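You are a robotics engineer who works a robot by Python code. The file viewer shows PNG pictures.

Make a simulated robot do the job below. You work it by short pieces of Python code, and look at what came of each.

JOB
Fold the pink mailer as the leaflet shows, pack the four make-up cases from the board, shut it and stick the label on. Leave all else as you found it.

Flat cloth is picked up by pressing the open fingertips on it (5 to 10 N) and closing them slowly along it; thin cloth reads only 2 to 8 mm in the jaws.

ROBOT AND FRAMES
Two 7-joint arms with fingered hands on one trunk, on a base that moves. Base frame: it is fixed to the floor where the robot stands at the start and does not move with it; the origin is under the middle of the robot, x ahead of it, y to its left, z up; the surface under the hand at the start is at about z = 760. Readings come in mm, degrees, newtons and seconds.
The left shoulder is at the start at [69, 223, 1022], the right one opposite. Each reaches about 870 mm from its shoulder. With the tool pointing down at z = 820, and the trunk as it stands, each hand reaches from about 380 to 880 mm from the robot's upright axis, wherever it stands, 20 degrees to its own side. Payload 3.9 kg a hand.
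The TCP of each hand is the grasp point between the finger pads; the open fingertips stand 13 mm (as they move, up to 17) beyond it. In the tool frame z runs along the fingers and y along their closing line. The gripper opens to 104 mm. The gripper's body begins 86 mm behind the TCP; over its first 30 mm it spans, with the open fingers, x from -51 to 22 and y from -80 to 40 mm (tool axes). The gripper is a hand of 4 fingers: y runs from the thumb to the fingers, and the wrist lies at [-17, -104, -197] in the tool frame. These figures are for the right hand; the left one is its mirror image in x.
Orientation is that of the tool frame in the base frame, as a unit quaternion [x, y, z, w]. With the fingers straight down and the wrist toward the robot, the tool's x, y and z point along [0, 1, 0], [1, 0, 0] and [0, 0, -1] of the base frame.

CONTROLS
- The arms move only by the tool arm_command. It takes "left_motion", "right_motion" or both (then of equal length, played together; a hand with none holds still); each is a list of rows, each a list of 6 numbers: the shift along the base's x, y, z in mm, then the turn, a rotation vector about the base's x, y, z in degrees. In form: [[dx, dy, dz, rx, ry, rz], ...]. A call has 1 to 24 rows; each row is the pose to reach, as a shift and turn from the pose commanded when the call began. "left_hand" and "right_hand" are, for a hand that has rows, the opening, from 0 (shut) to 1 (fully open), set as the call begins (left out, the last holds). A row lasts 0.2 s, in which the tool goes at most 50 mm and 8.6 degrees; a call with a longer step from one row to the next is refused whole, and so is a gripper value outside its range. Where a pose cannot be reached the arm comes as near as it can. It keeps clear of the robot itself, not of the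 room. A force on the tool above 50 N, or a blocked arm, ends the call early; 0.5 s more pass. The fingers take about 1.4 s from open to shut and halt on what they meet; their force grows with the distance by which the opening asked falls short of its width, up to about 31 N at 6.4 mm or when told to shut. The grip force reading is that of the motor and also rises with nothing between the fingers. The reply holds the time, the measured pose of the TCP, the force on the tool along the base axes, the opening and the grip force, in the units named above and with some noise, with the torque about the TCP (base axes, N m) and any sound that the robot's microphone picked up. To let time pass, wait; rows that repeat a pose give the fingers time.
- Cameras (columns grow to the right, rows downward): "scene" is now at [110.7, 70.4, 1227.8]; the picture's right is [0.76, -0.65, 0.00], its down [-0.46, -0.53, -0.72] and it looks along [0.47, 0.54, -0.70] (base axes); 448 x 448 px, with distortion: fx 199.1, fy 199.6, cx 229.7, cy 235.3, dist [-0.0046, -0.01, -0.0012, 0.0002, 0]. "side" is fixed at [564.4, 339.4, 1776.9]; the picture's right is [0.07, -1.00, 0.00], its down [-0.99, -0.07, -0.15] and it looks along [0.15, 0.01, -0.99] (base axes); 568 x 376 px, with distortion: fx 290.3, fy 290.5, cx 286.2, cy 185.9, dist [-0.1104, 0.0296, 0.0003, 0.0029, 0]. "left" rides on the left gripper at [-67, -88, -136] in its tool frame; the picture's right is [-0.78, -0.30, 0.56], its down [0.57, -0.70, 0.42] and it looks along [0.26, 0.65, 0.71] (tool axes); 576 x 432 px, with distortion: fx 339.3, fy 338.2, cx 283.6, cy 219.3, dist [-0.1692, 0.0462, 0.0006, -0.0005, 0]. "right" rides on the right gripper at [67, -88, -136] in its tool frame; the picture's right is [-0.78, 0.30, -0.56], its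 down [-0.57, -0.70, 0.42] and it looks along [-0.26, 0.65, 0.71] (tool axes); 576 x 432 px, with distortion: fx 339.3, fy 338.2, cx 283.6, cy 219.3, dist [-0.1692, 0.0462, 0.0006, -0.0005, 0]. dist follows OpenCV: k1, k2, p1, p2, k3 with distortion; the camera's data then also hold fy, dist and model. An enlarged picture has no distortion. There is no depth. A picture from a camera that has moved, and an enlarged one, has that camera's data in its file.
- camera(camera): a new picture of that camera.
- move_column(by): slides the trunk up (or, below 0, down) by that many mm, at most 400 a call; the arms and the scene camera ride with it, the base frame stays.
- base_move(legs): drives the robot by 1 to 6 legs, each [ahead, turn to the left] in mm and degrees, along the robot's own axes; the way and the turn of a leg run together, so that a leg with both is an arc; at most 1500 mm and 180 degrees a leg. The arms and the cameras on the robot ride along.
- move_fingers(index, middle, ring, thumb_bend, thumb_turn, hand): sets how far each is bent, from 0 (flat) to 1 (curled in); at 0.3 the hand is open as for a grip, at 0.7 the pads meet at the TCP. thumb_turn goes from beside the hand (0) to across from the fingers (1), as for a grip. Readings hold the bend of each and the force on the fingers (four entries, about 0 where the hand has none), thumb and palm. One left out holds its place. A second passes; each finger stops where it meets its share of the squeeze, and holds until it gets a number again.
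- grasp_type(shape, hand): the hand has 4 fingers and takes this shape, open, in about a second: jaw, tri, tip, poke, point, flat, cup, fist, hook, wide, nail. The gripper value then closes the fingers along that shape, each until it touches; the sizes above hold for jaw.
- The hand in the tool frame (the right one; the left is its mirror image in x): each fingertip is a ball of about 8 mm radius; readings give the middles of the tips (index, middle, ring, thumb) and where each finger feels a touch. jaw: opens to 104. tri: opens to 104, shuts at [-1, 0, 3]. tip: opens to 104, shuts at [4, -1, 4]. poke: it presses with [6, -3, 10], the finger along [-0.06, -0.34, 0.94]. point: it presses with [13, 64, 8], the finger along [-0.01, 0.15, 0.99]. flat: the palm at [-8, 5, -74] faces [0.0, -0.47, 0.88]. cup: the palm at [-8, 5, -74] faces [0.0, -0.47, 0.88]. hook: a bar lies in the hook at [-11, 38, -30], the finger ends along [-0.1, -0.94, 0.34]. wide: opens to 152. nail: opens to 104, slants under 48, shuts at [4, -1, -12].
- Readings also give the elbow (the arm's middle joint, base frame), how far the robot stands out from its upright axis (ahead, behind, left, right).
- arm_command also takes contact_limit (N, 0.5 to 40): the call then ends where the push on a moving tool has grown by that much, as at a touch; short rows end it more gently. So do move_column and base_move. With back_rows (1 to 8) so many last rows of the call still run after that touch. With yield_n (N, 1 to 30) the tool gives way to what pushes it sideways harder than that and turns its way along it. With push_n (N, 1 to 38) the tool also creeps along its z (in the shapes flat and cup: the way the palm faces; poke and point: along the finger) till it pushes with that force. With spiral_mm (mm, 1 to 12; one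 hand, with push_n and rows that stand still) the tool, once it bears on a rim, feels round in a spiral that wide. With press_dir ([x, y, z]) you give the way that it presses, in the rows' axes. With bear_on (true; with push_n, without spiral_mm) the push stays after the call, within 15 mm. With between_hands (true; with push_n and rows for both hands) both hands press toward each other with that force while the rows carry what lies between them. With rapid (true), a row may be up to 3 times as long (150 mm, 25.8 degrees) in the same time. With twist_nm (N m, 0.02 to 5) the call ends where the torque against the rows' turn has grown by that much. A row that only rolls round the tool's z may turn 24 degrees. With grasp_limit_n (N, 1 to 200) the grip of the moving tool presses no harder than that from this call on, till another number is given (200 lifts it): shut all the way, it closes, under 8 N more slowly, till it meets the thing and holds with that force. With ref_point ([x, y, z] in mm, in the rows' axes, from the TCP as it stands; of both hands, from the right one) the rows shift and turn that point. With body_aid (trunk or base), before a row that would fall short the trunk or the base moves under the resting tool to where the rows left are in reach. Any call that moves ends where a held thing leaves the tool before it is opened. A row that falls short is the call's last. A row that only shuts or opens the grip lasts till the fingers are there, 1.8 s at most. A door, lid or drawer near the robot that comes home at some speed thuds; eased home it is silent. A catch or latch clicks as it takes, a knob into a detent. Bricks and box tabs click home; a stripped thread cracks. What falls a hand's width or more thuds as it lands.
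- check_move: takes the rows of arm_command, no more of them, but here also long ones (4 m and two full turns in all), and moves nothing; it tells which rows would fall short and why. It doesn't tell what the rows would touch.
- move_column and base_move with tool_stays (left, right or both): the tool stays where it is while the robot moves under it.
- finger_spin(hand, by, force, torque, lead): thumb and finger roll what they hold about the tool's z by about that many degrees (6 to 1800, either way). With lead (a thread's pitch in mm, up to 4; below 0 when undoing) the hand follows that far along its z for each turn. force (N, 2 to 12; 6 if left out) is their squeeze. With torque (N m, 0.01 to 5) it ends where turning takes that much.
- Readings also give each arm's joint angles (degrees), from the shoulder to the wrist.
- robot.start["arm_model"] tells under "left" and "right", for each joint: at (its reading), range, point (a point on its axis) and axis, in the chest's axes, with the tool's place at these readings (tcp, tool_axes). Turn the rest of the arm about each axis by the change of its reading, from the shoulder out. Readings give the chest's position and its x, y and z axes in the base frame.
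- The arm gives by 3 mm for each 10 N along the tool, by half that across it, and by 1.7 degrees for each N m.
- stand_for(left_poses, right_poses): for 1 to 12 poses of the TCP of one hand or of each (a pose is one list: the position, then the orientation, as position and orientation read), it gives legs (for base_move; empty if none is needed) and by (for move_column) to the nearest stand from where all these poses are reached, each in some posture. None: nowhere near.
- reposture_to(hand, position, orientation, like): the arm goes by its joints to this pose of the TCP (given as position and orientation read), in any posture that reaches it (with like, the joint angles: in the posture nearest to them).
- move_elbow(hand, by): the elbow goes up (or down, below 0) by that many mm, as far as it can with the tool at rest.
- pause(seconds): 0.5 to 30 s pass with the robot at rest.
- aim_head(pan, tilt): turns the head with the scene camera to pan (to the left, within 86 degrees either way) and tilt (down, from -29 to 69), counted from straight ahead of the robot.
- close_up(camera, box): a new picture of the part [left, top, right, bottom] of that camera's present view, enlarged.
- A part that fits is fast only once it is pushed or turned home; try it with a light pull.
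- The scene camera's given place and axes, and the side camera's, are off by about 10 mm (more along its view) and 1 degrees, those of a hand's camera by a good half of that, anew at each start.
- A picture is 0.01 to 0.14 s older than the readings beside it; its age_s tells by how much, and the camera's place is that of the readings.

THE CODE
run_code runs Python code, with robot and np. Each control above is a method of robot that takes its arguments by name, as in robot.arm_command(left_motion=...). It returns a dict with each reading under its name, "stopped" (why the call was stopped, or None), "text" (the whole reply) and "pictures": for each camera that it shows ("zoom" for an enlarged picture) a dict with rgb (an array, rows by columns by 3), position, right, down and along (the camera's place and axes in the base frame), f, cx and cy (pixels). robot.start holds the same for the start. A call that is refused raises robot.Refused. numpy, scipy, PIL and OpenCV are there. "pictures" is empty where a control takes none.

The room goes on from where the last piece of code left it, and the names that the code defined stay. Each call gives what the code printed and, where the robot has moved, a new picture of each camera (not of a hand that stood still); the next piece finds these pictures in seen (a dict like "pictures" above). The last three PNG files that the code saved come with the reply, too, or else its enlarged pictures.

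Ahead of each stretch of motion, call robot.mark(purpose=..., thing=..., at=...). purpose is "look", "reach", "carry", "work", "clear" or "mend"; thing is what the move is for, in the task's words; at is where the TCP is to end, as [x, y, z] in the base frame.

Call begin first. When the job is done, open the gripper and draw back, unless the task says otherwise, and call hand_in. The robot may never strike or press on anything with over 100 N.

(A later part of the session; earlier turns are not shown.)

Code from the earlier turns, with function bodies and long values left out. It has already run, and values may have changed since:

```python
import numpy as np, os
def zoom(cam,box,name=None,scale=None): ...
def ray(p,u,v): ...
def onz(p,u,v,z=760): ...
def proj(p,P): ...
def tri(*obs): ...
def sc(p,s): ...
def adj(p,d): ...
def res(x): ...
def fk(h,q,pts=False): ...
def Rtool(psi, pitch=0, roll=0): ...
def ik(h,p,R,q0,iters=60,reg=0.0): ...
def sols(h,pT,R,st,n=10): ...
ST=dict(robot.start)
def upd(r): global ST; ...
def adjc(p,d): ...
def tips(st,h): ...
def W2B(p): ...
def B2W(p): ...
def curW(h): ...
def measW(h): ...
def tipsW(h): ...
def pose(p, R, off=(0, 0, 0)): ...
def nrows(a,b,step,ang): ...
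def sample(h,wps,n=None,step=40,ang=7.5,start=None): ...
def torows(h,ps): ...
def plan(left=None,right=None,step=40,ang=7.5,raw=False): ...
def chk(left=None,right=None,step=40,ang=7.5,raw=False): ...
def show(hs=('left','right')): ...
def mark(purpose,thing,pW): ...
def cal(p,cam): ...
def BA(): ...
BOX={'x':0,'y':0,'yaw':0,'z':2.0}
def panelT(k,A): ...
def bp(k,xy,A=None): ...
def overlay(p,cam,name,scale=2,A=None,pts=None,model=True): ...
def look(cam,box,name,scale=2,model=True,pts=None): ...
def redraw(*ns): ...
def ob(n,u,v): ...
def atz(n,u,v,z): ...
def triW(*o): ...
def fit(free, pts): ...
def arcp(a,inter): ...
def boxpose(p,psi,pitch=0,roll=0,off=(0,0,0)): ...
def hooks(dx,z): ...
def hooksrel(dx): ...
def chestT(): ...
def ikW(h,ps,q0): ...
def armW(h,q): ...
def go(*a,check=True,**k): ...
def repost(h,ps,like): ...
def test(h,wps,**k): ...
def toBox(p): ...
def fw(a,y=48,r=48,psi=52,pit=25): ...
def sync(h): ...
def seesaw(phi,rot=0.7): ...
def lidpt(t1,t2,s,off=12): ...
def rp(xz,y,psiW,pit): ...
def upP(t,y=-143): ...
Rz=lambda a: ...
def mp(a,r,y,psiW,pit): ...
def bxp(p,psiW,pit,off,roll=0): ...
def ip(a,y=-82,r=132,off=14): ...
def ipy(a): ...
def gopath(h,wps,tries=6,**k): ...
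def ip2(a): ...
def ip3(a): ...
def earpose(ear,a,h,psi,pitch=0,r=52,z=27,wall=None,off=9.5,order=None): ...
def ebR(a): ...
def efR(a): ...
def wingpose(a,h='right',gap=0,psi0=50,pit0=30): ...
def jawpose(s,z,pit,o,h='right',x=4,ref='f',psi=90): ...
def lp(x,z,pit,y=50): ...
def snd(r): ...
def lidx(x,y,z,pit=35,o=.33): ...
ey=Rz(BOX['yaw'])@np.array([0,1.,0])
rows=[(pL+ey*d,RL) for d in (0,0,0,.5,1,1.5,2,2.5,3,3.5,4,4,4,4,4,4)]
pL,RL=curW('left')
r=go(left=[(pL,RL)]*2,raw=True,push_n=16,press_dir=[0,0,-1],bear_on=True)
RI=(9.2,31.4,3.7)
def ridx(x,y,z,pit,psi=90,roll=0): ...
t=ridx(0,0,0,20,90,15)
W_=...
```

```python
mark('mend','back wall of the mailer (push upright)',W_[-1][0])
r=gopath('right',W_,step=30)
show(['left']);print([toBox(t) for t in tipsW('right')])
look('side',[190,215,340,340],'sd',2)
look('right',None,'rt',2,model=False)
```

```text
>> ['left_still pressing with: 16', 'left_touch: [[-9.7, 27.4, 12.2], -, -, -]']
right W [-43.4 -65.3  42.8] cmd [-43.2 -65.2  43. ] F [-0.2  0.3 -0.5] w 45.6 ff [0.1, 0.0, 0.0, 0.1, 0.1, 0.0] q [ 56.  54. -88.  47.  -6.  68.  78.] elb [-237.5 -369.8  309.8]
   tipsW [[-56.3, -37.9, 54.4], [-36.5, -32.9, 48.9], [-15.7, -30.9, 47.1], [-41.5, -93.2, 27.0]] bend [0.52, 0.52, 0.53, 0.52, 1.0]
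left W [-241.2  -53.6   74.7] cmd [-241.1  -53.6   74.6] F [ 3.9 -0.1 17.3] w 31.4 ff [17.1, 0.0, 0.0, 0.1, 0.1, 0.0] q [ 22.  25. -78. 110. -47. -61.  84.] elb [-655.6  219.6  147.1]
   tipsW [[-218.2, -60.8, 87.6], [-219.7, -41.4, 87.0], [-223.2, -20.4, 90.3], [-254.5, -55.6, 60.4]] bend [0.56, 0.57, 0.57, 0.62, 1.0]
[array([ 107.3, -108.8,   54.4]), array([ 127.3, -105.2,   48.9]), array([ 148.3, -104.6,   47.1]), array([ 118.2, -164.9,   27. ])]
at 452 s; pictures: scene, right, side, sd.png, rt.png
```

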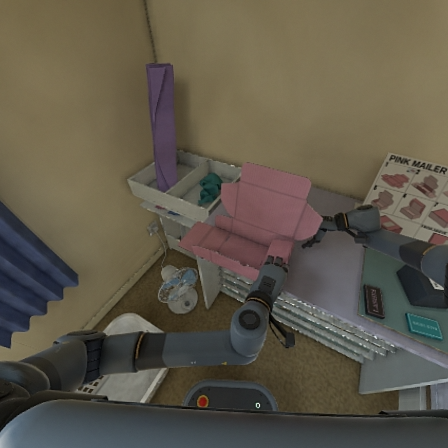

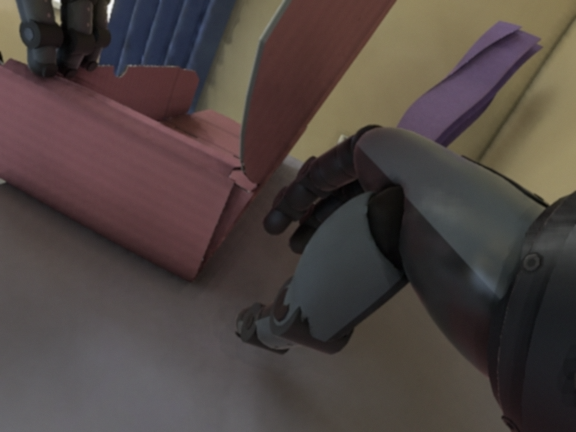

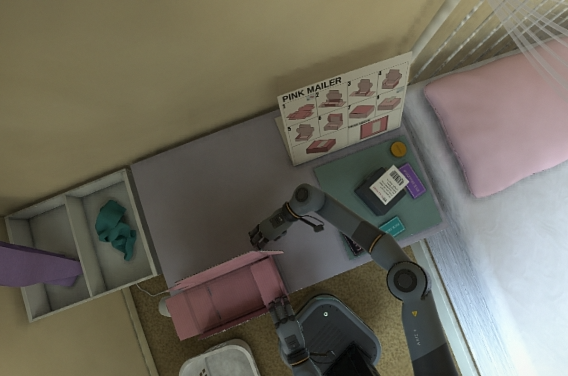

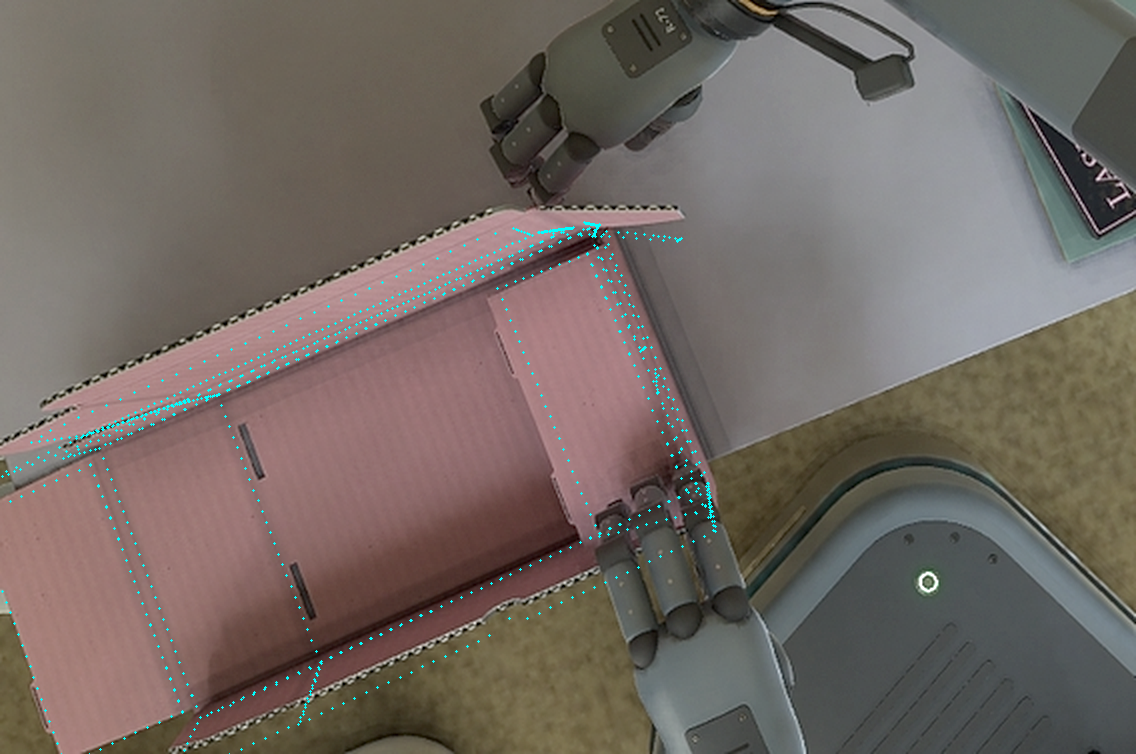

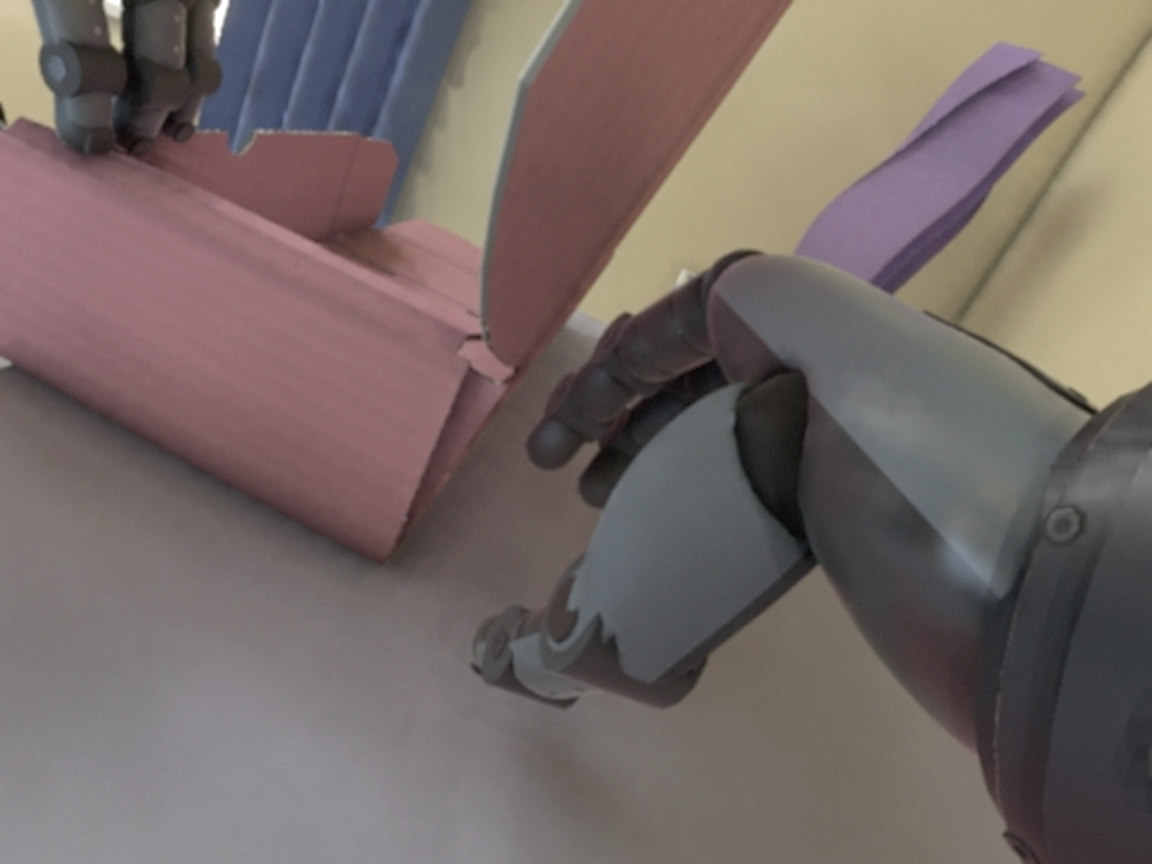

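```python
r=go(right=[ridx(96,-108,55,25,98,15),ridx(86,-108,55,25,98,15)],step=5,contact_limit=8)
show(['left']);print([toBox(t) for t in tipsW('right')],[toBox(t) for t in tipsW('left')],snd(r))
look('left',[200,170,430,420],'lf',2,model=False)
look('right',[0,0,340,290],'rt',2,model=False)
look('side',[190,215,340,340],'sd',2)
```

```text
>> ['left_still pressing with: 16', 'left_touch: [[-9.9, 27.3, 12.6], -, -, -]', 'right_touch: [[14.9, 31.6, 10.2], -, -, -]']
right W [-62.9 -67.6  42.5] cmd [-65.2 -66.7  43. ] F [3.1 0.5 0.1] w 45.7 ff [2.8, 0.1, 0.0, 0.1, 0.0, 0.0] q [ 54.  59. -87.  57.  -8.  63.  78.] elb [-241.  -394.1  314.3]
   tipsW [[-75.7, -40.2, 54.1], [-55.9, -35.3, 48.6], [-35.0, -33.3, 46.7], [-61.1, -95.5, 26.7]] bend [0.52, 0.52, 0.53, 0.52, 1.0]
left W [-241.2  -53.6   74.7] cmd [-241.1  -53.6   74.6] F [ 3.1 -0.1 16.6] w 31.3 ff [17.2, 0.1, 0.1, 0.0, 0.2, 0.0] q [ 22.  25. -78. 110. -48. -61.  84.] elb [-653.6  222.3  141.2]
   tipsW [[-218.2, -60.8, 87.6], [-219.7, -41.4, 87.0], [-223.2, -20.4, 90.3], [-254.5, -55.6, 60.4]] bend [0.56, 0.57, 0.57, 0.62, 1.0]
[array([  87.8, -109.7,   54.1]), array([ 107.9, -106.2,   48.6]), array([ 128.8, -105.7,   46.7]), array([  98.5, -165.9,   26.7])] [array([ -55.8, -120.3,   87.6]), array([ -56. , -100.9,   87. ]), array([-58. , -79.6,  90.3]), array([ -91.7, -112.5,   60.4])] []
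at 454 s; pictures: scene, right, side, lf.png, rt.png, sd.png
```

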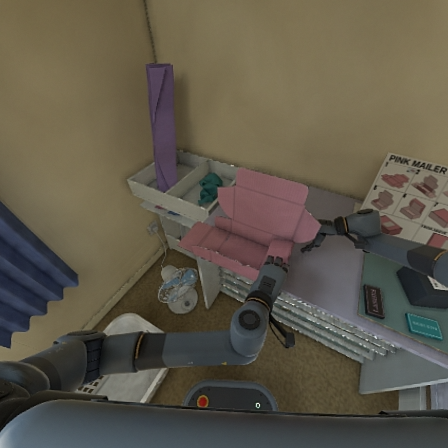

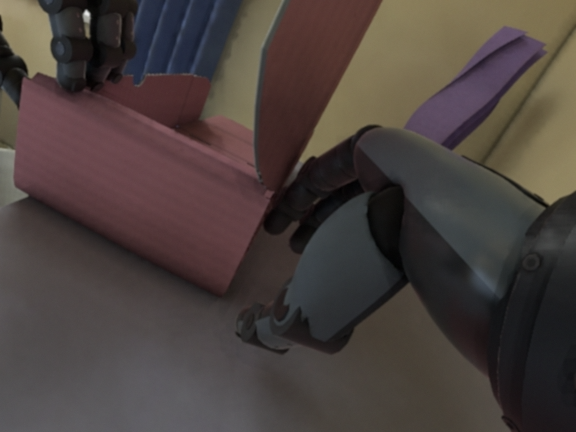

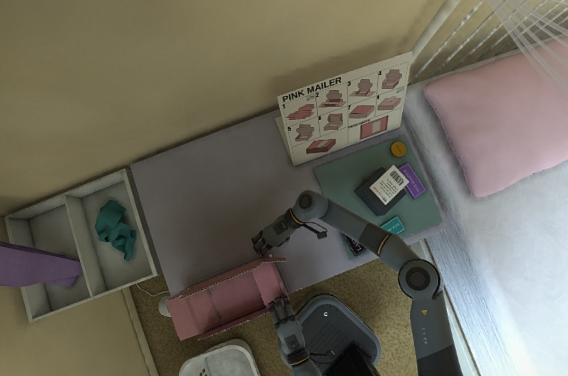

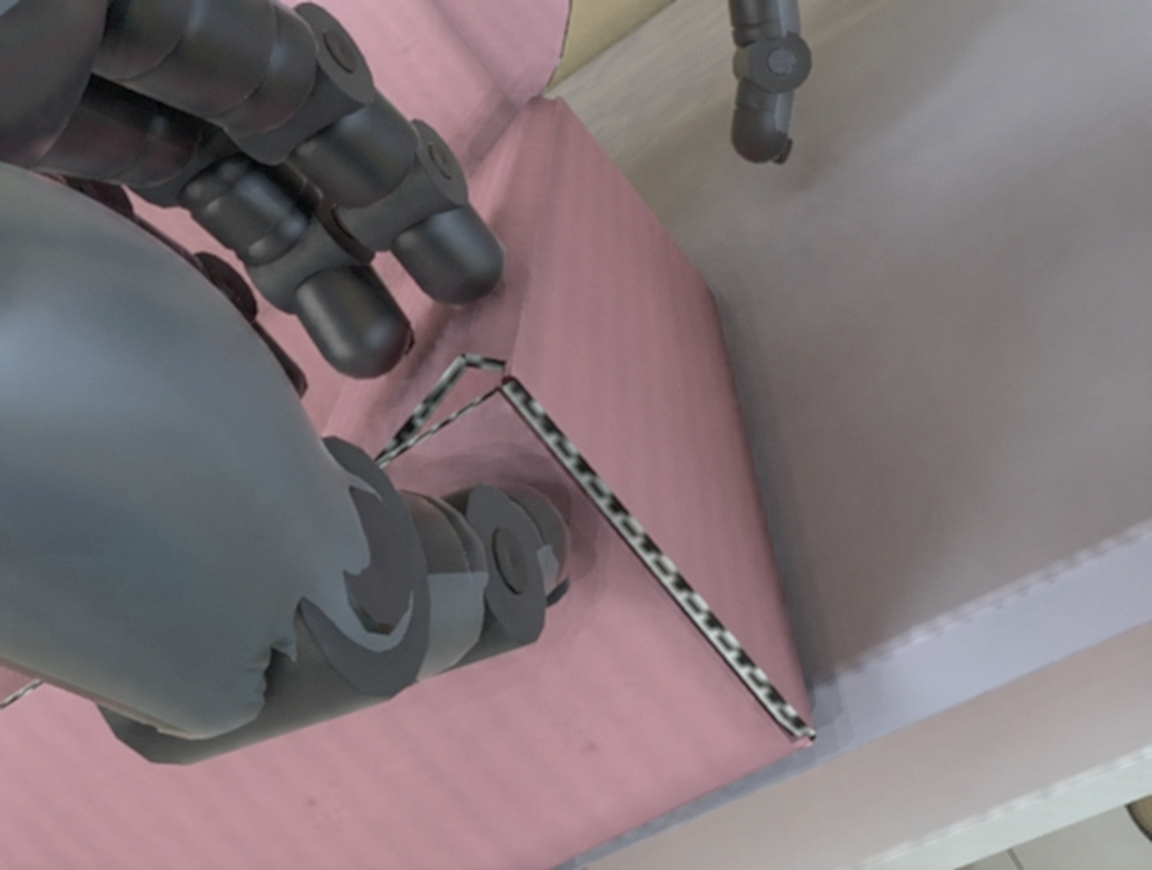

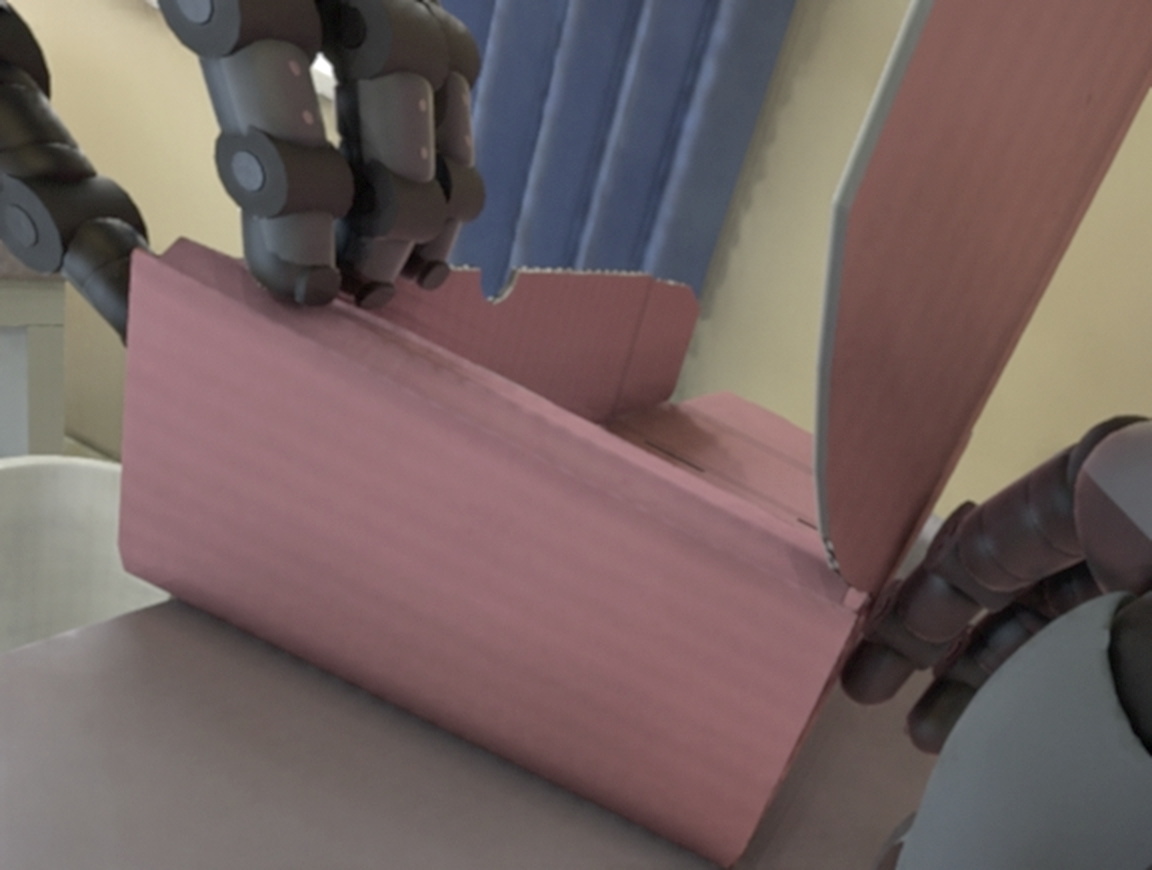

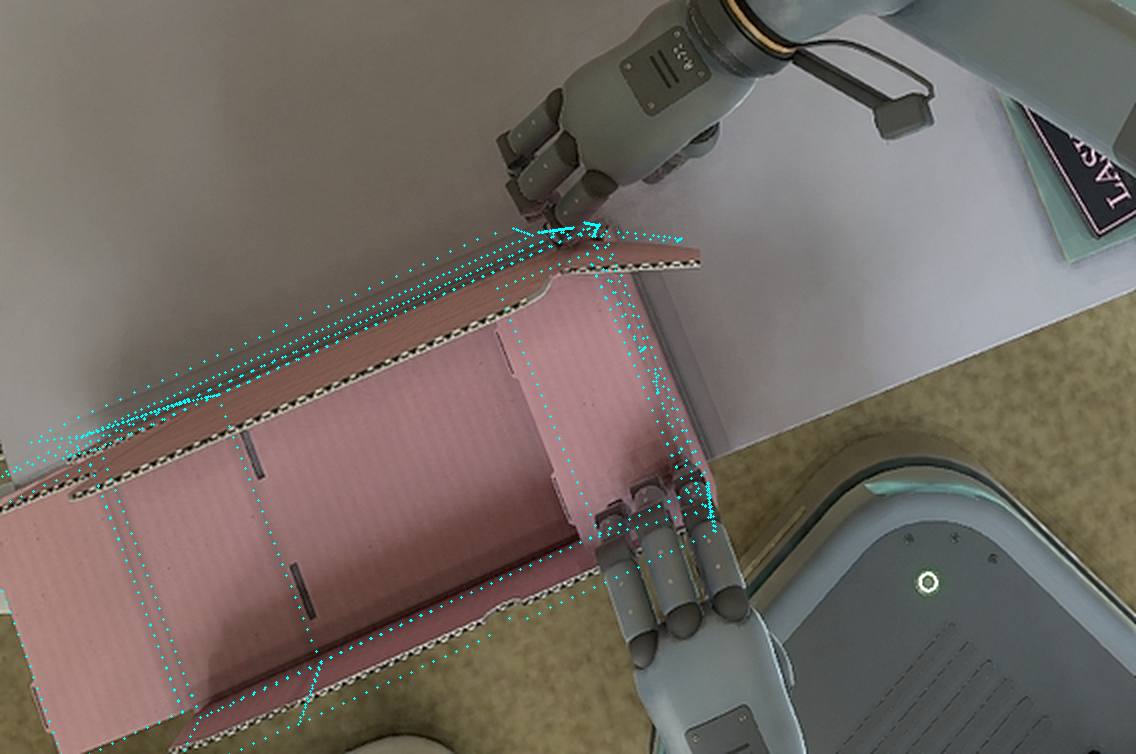

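```python
pL,RL=curW('left')
pd=W2B(np.array([0,0,0.])+ey*0.26+np.array([0,0,-.966]))-W2B(np.zeros(3))
mark('work','top of the right side wall',pL+np.array([0,2,-6]))
r=go(left=[(pL,RL)]*12,raw=True,push_n=32,press_dir=[float(v) for v in pd],bear_on=True)
print([toBox(t) for t in tipsW('left')],snd(r))
look('left',[200,170,430,420],'lf',2,model=False)
look('right',[0,0,340,290],'rt',2,model=False)
```

```text
>> ['left_mean force: [-1.79, -1.44, 27.77]', 'left_still pressing with: 32', 'left_touch: [[-13.8, 31.2, 12.8], -, -, [-1.9, -7.6, 7.8]]', 'right_mean force: [2.28, 1.57, -0.46]', 'right_touch: [[15.1, 32.5, 8.7], -, -, -]']
left W [-244.6  -51.2   64.3] cmd [-244.6  -51.2   64.3] F [-4.9 -0.2 31.9] w 29.9 ff [31.6, 0.0, 0.0, 0.1, 0.5, 0.0] q [ 21.  26. -78. 108. -51. -59.  88.] elb [-659.7  223.1  140.4]
   tipsW [[-218.2, -57.3, 80.3], [-223.5, -38.9, 77.0], [-227.0, -17.8, 80.0], [-253.8, -53.9, 52.7]] bend [0.53, 0.57, 0.57, 0.66, 1.0]
[array([ -55.6, -116.8,   80.3]), array([-59.5, -98.1,  77. ]), array([-61.6, -76.8,  80. ]), array([ -90.9, -111. ,   52.7])] []
at 457 s; pictures: scene, left, side, lf.png, rt.png
```

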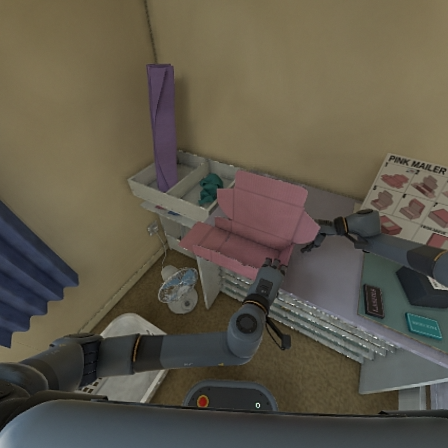

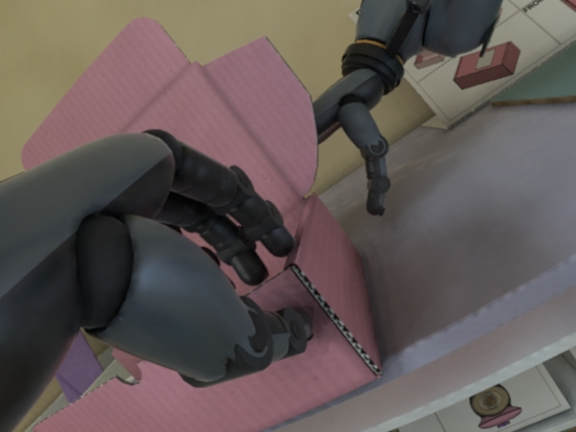

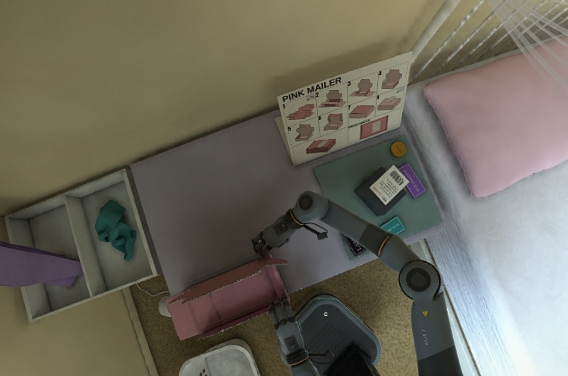

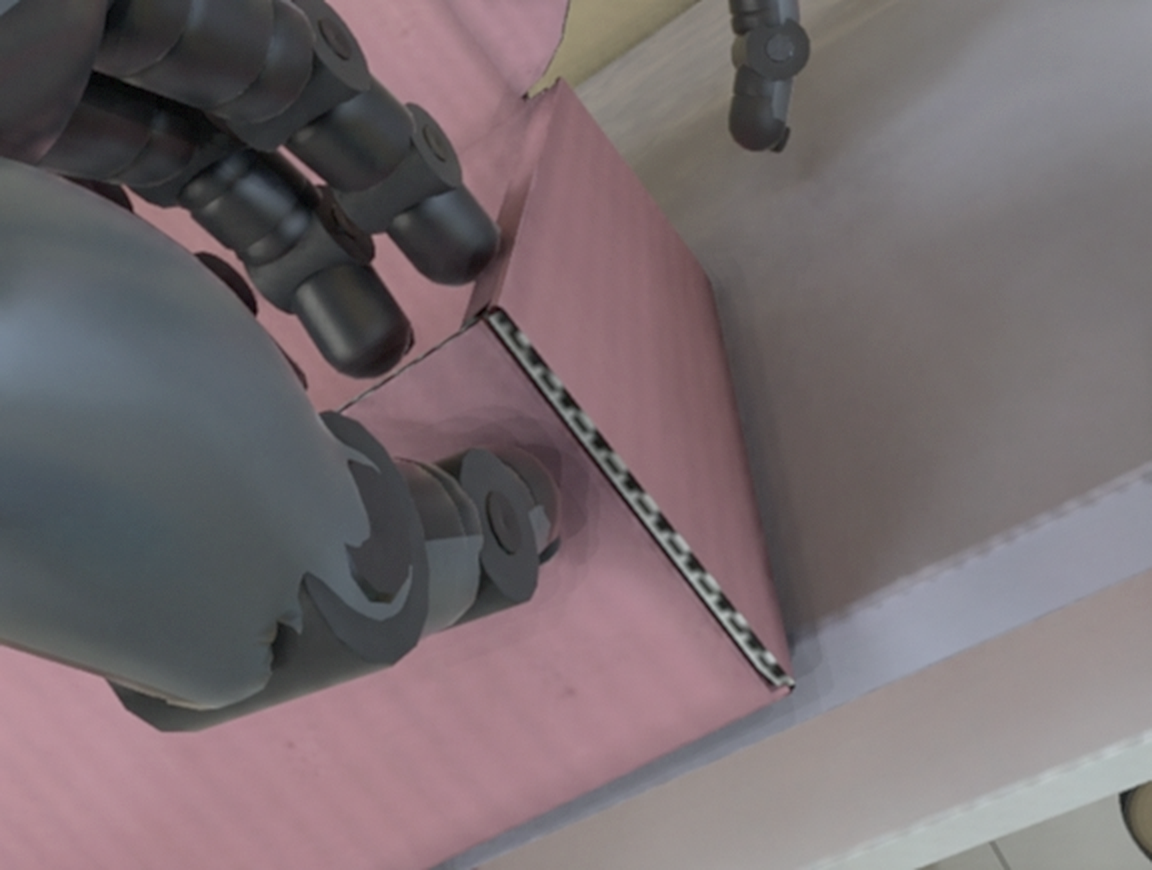

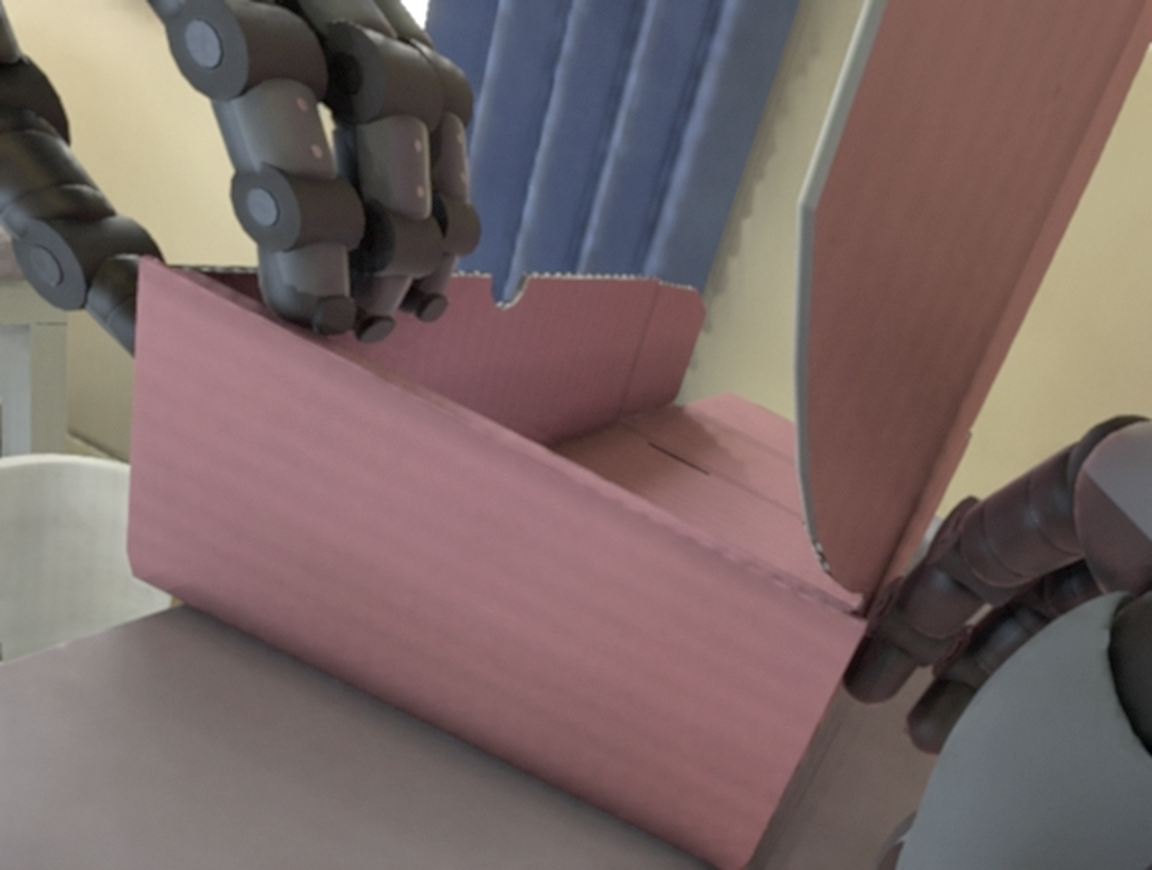

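```python
sync('right')
W_=[ridx(100,-125,56,25,98,15),ridx(100,-195,62,25,97,10),ridx(62,-222,84,25,94,4),ridx(0,-205,104,22,90),ridx(-14,-140,112,18),ridx(-15,-82,104,14)]
print(test('right',W_+[jawpose(12,36,12,.45,ref='t',x=6)]))
mark('reach','right inner wall of the mailer',jawpose(12,36,12,.45,ref='t',x=6)[0])
r=gopath('right',W_,step=30)
BOX.update(front=90,back=88,spR=90,inR=60,sideR=90)
look('side',[190,215,340,340],'sd',2)
look('scene',[230,220,330,320],'sc',2.2,model=False)
```

```text
every row is in reach
>> ['left_still pressing with: 32', 'left_touch: [[-14.6, 32.0, 12.3], -, -, -]']
STOPPED stopped in row 10 (left hand): the held thing left the tool; the commanded pose is now the measured one
>> ['left_still pressing with: 32', 'left_touch: [[-13.9, 32.0, 11.5], -, -, -]']
right W [-166.9  -48.3   97.3] cmd [-166.9  -48.3   97.3] F [ 0.3 -0.5  0.5] w 45.7 ff [0.0, 0.0, 0.0, 0.0, 0.0, 0.0] q [ 56.  83. -86. 106. -31.  25.  97.] elb [-275.1 -479.5  399.1]
   tipsW [[-179.5, -18.5, 100.9], [-157.6, -16.2, 100.7], [-137.0, -16.5, 104.6], [-164.6, -78.6, 86.7]] bend [0.52, 0.52, 0.52, 0.52, 1.0]
at 461 s; pictures: scene, right, side, sd.png, sc.png
```

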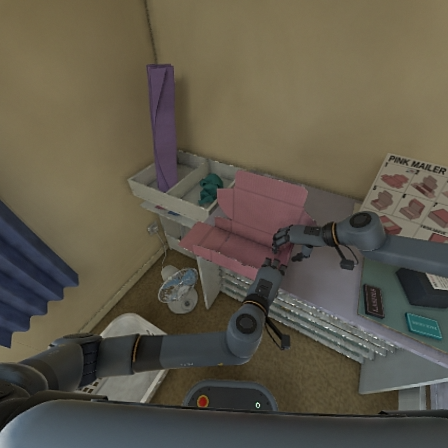

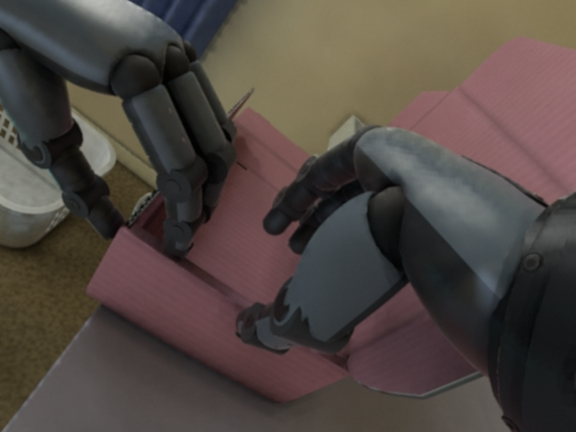

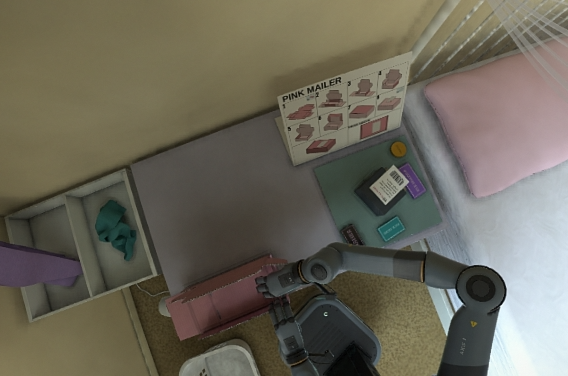

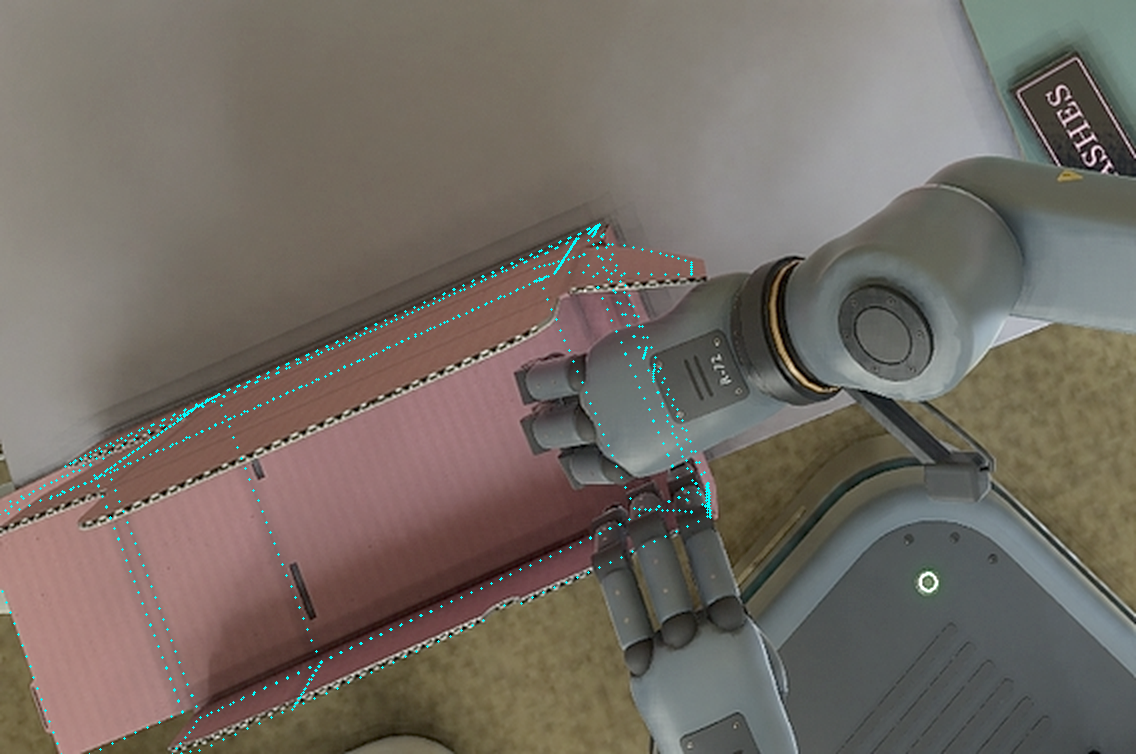

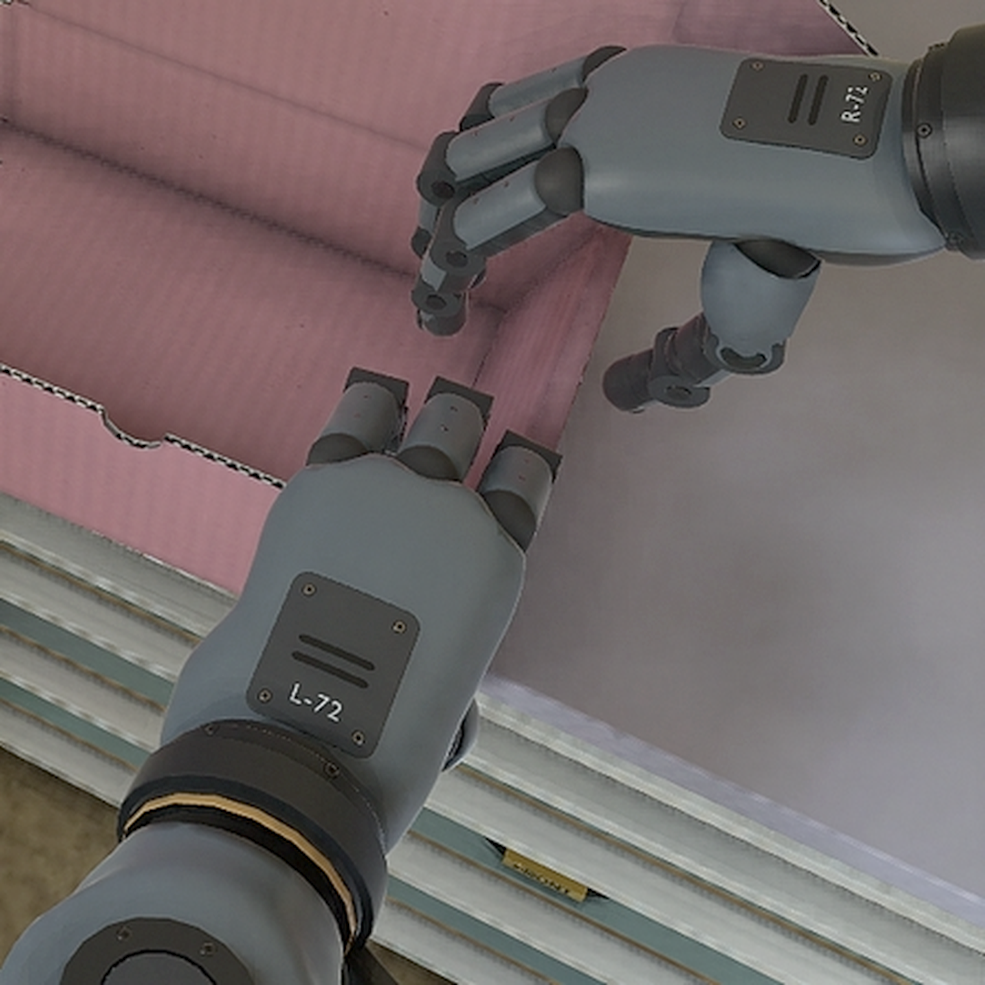

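```python
T1=boxpose((-4,-117,66),90,11);T2=boxpose((-4,-119,36),90,8)
r=gopath('right',[T1,T2],step=16)
pL,RL=curW('left')
r=go(left=[(pL,RL)]*5,raw=True,push_n=16,press_dir=[0,0,-1],bear_on=True);print(snd(r))
mark('work','right inner wall of the mailer (tabs into the slots)',T2[0])
r=go(right=[T2]*3,raw=True,right_hand=0)
print([toBox(t) for t in tipsW('right')],snd(r),ST['right_finger_force']);show(['left'])
look('side',[230,240,330,330],'sd',2,model=False)
look('scene',[230,220,330,320],'sc',2.2,model=False)
```

```text
>> ['left_still pressing with: 32', 'left_touch: [[-12.9, 32.3, 11.7], -, -, -]']
right W [-166.3  -55.7   33.9] cmd [-166.3  -55.7   33.9] F [ 0.1  0.6 -0.5] w 45.7 ff [0.0, 0.1, 0.0, 0.1, 0.1, 0.0] q [ 58.  77. -92. 100. -37.  23. 100.] elb [-260.8 -460.2  381.5]
   tipsW [[-178.8, -25.6, 34.4], [-156.9, -23.4, 33.9], [-136.3, -23.3, 37.8], [-164.0, -86.9, 26.5]] bend [0.52, 0.52, 0.52, 0.52, 1.0]
>> ['left_mean force: [-0.83, -1.81, 22.54]', 'left_still pressing with: 16', 'left_touch: [[-14.0, 29.2, 13.1], -, -, [-1.5, -10.3, 8.7]]', 'right_mean force: [0.03, -0.08, 0.44]']
left W [-242.2  -49.5   67.6] cmd [-242.2  -49.5   67.6] F [ 0.1 -2.4 18.7] w 29.5 ff [18.4, 0.0, 0.0, 0.1, 1.5, 0.0] q [ 21.  26. -78. 110. -49. -60.  85.] elb [-661.4  225.2  141. ]
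   tipsW [[-217.1, -57.0, 81.3], [-220.7, -37.4, 80.0], [-224.1, -16.3, 83.2], [-253.3, -51.4, 56.1]] bend [0.55, 0.57, 0.57, 0.65, 1.0]
[]
>> ['left_mean force: [1.97, -2.37, 17.06]', 'left_still pressing with: 16', 'left_touch: [[-14.2, 27.8, 12.9], -, -, [-0.9, -10.7, 7.8]]', 'right_mean force: [-0.84, 0.66, 0.03]', 'right_touch: [[8.9, 14.3, 5.4], [-11.6, 13.8, 4.5], -, -]']
right W [-164.6  -55.6   37.5] cmd [-166.6  -55.9   36. ] F [-0.7  0.6  0.7] w 25.9 ff [1.1, 0.4, 0.0, 0.0, 0.0, 0.1] q [ 58.  77. -92. 100. -37.  23. 100.] elb [-261.8 -459.6  381.8]
   tipsW [[-175.5, -35.1, 36.7], [-155.3, -33.2, 36.5], [-135.4, -33.8, 40.3], [-163.0, -76.3, 31.1]] bend [0.6, 0.6, 0.61, 0.59, 1.0]
[array([-11.5, -97.7,  36.7]), array([  8.8, -97.2,  36.5]), array([ 28.6, -99.2,  40.3]), array([  -1.8, -139.6,   31.1])] [] 0.1
left W [-242.1  -49.4   67.8] cmd [-242.2  -49.5   67.6] F [ 2.  -2.8 17.7] w 29.5 ff [17.2, 0.0, 0.0, 0.1, 1.3, 0.0] q [ 21.  26. -78. 110. -48. -60.  85.] elb [-660.2  222.5  142.4]
   tipsW [[-216.9, -56.8, 81.5], [-220.6, -37.2, 80.1], [-224.1, -16.1, 83.3], [-253.2, -51.4, 56.4]] bend [0.55, 0.57, 0.57, 0.65, 1.0]
at 465 s; pictures: scene, right, left, side, sd.png, sc.png
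```

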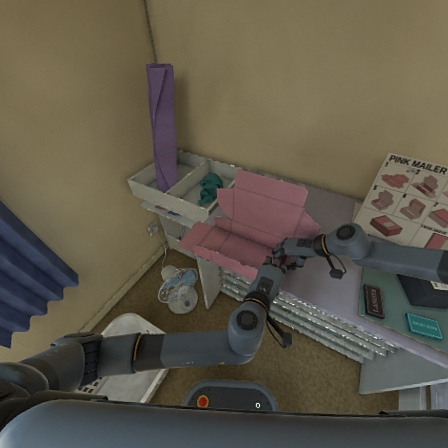

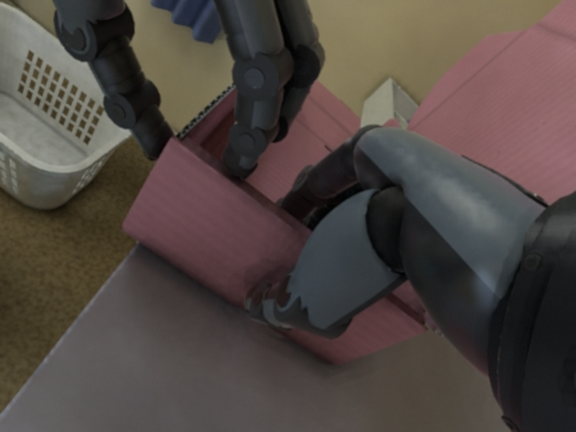

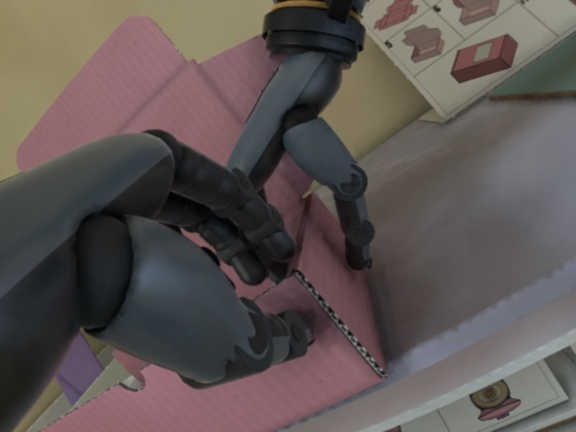

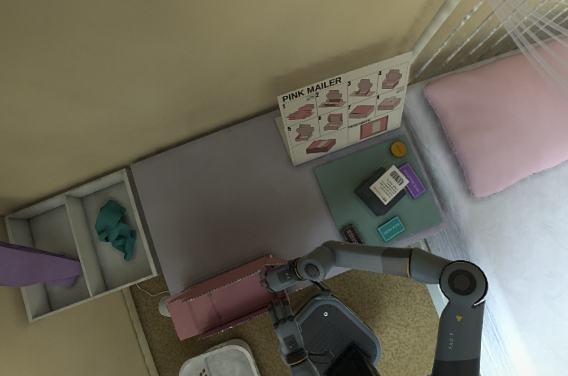

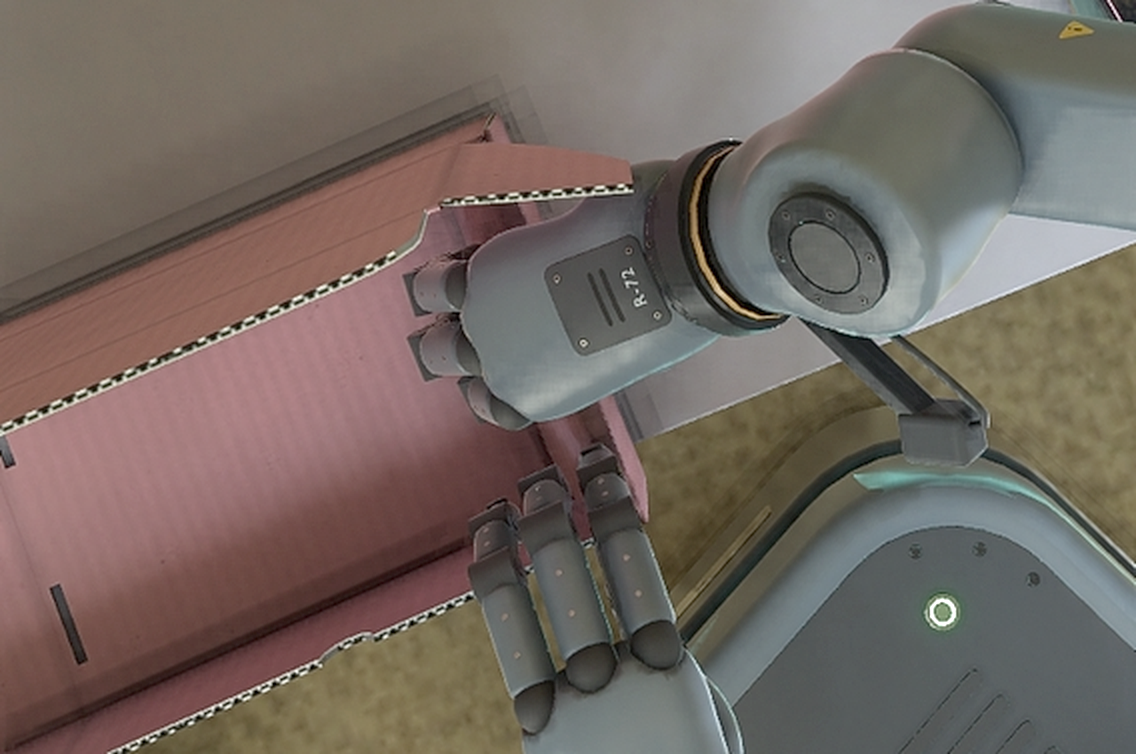

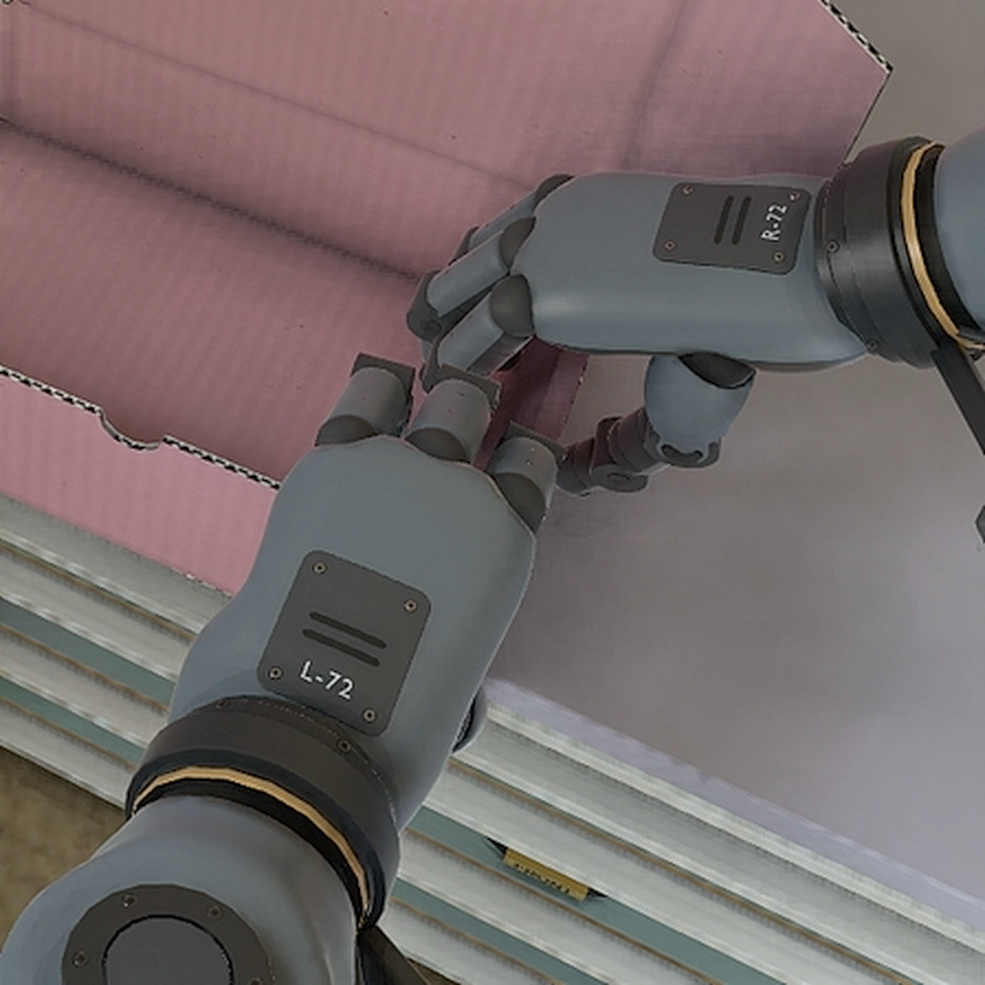

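```python
r=upd(robot.pause(seconds=2.5))
print(r['text'][:200]);print([k for k in r if 'sound' in k or 'mic' in k or 'hear' in k],snd(r))
show();print([toBox(t) for t in tipsW('right')],ST['right_finger_force'])
look('side',[230,240,330,330],'sd',2,model=False)
```

```text
time_s: 467.5
left_position: [324.1, 324.3, 828.1]
left_orientation: [0.493, 0.807, 0.273, 0.176]
left_contact_force: [1.1, -1.6, 17.3]
left_mean force: [2.69, -2.25, 17.13]
left_still pressing with: 
[] []
left W [-241.5  -49.6   68.1] cmd [-242.2  -49.5   67.6] F [ 0.4 -1.9 17.3] w 28.7 ff [18.4, 0.1, 0.0, 0.0, 1.1, 0.0] q [ 21.  26. -78. 110. -48. -60.  85.] elb [-659.7  222.9  140.3]
   tipsW [[-218.5, -57.0, 80.8], [-220.0, -37.4, 80.4], [-223.5, -16.3, 83.7], [-252.6, -51.5, 56.7]] bend [0.56, 0.57, 0.57, 0.65, 1.0]
right W [-163.7  -56.6   36.8] cmd [-166.6  -55.9   36. ] F [-0.3 -1.2 -0.2] w 17.1 ff [15.1, 6.6, 2.8, 0.0, 25.1, 0.0] q [ 58.  77. -92. 100. -37.  23. 100.] elb [-264.1 -457.6  380.1]
   tipsW [[-173.2, -40.0, 36.0], [-154.3, -37.7, 36.0], [-133.7, -38.4, 40.1], [-163.0, -68.7, 31.9]] bend [0.63, 0.63, 0.64, 0.65, 1.0]
[array([  -9.5, -102.7,   36. ]), array([   9.5, -101.7,   36. ]), array([  30. , -103.8,   40.1]), array([  -1.3, -132. ,   31.9])] 30.9
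at 467 s; pictures: scene, right, side, sd.png
```

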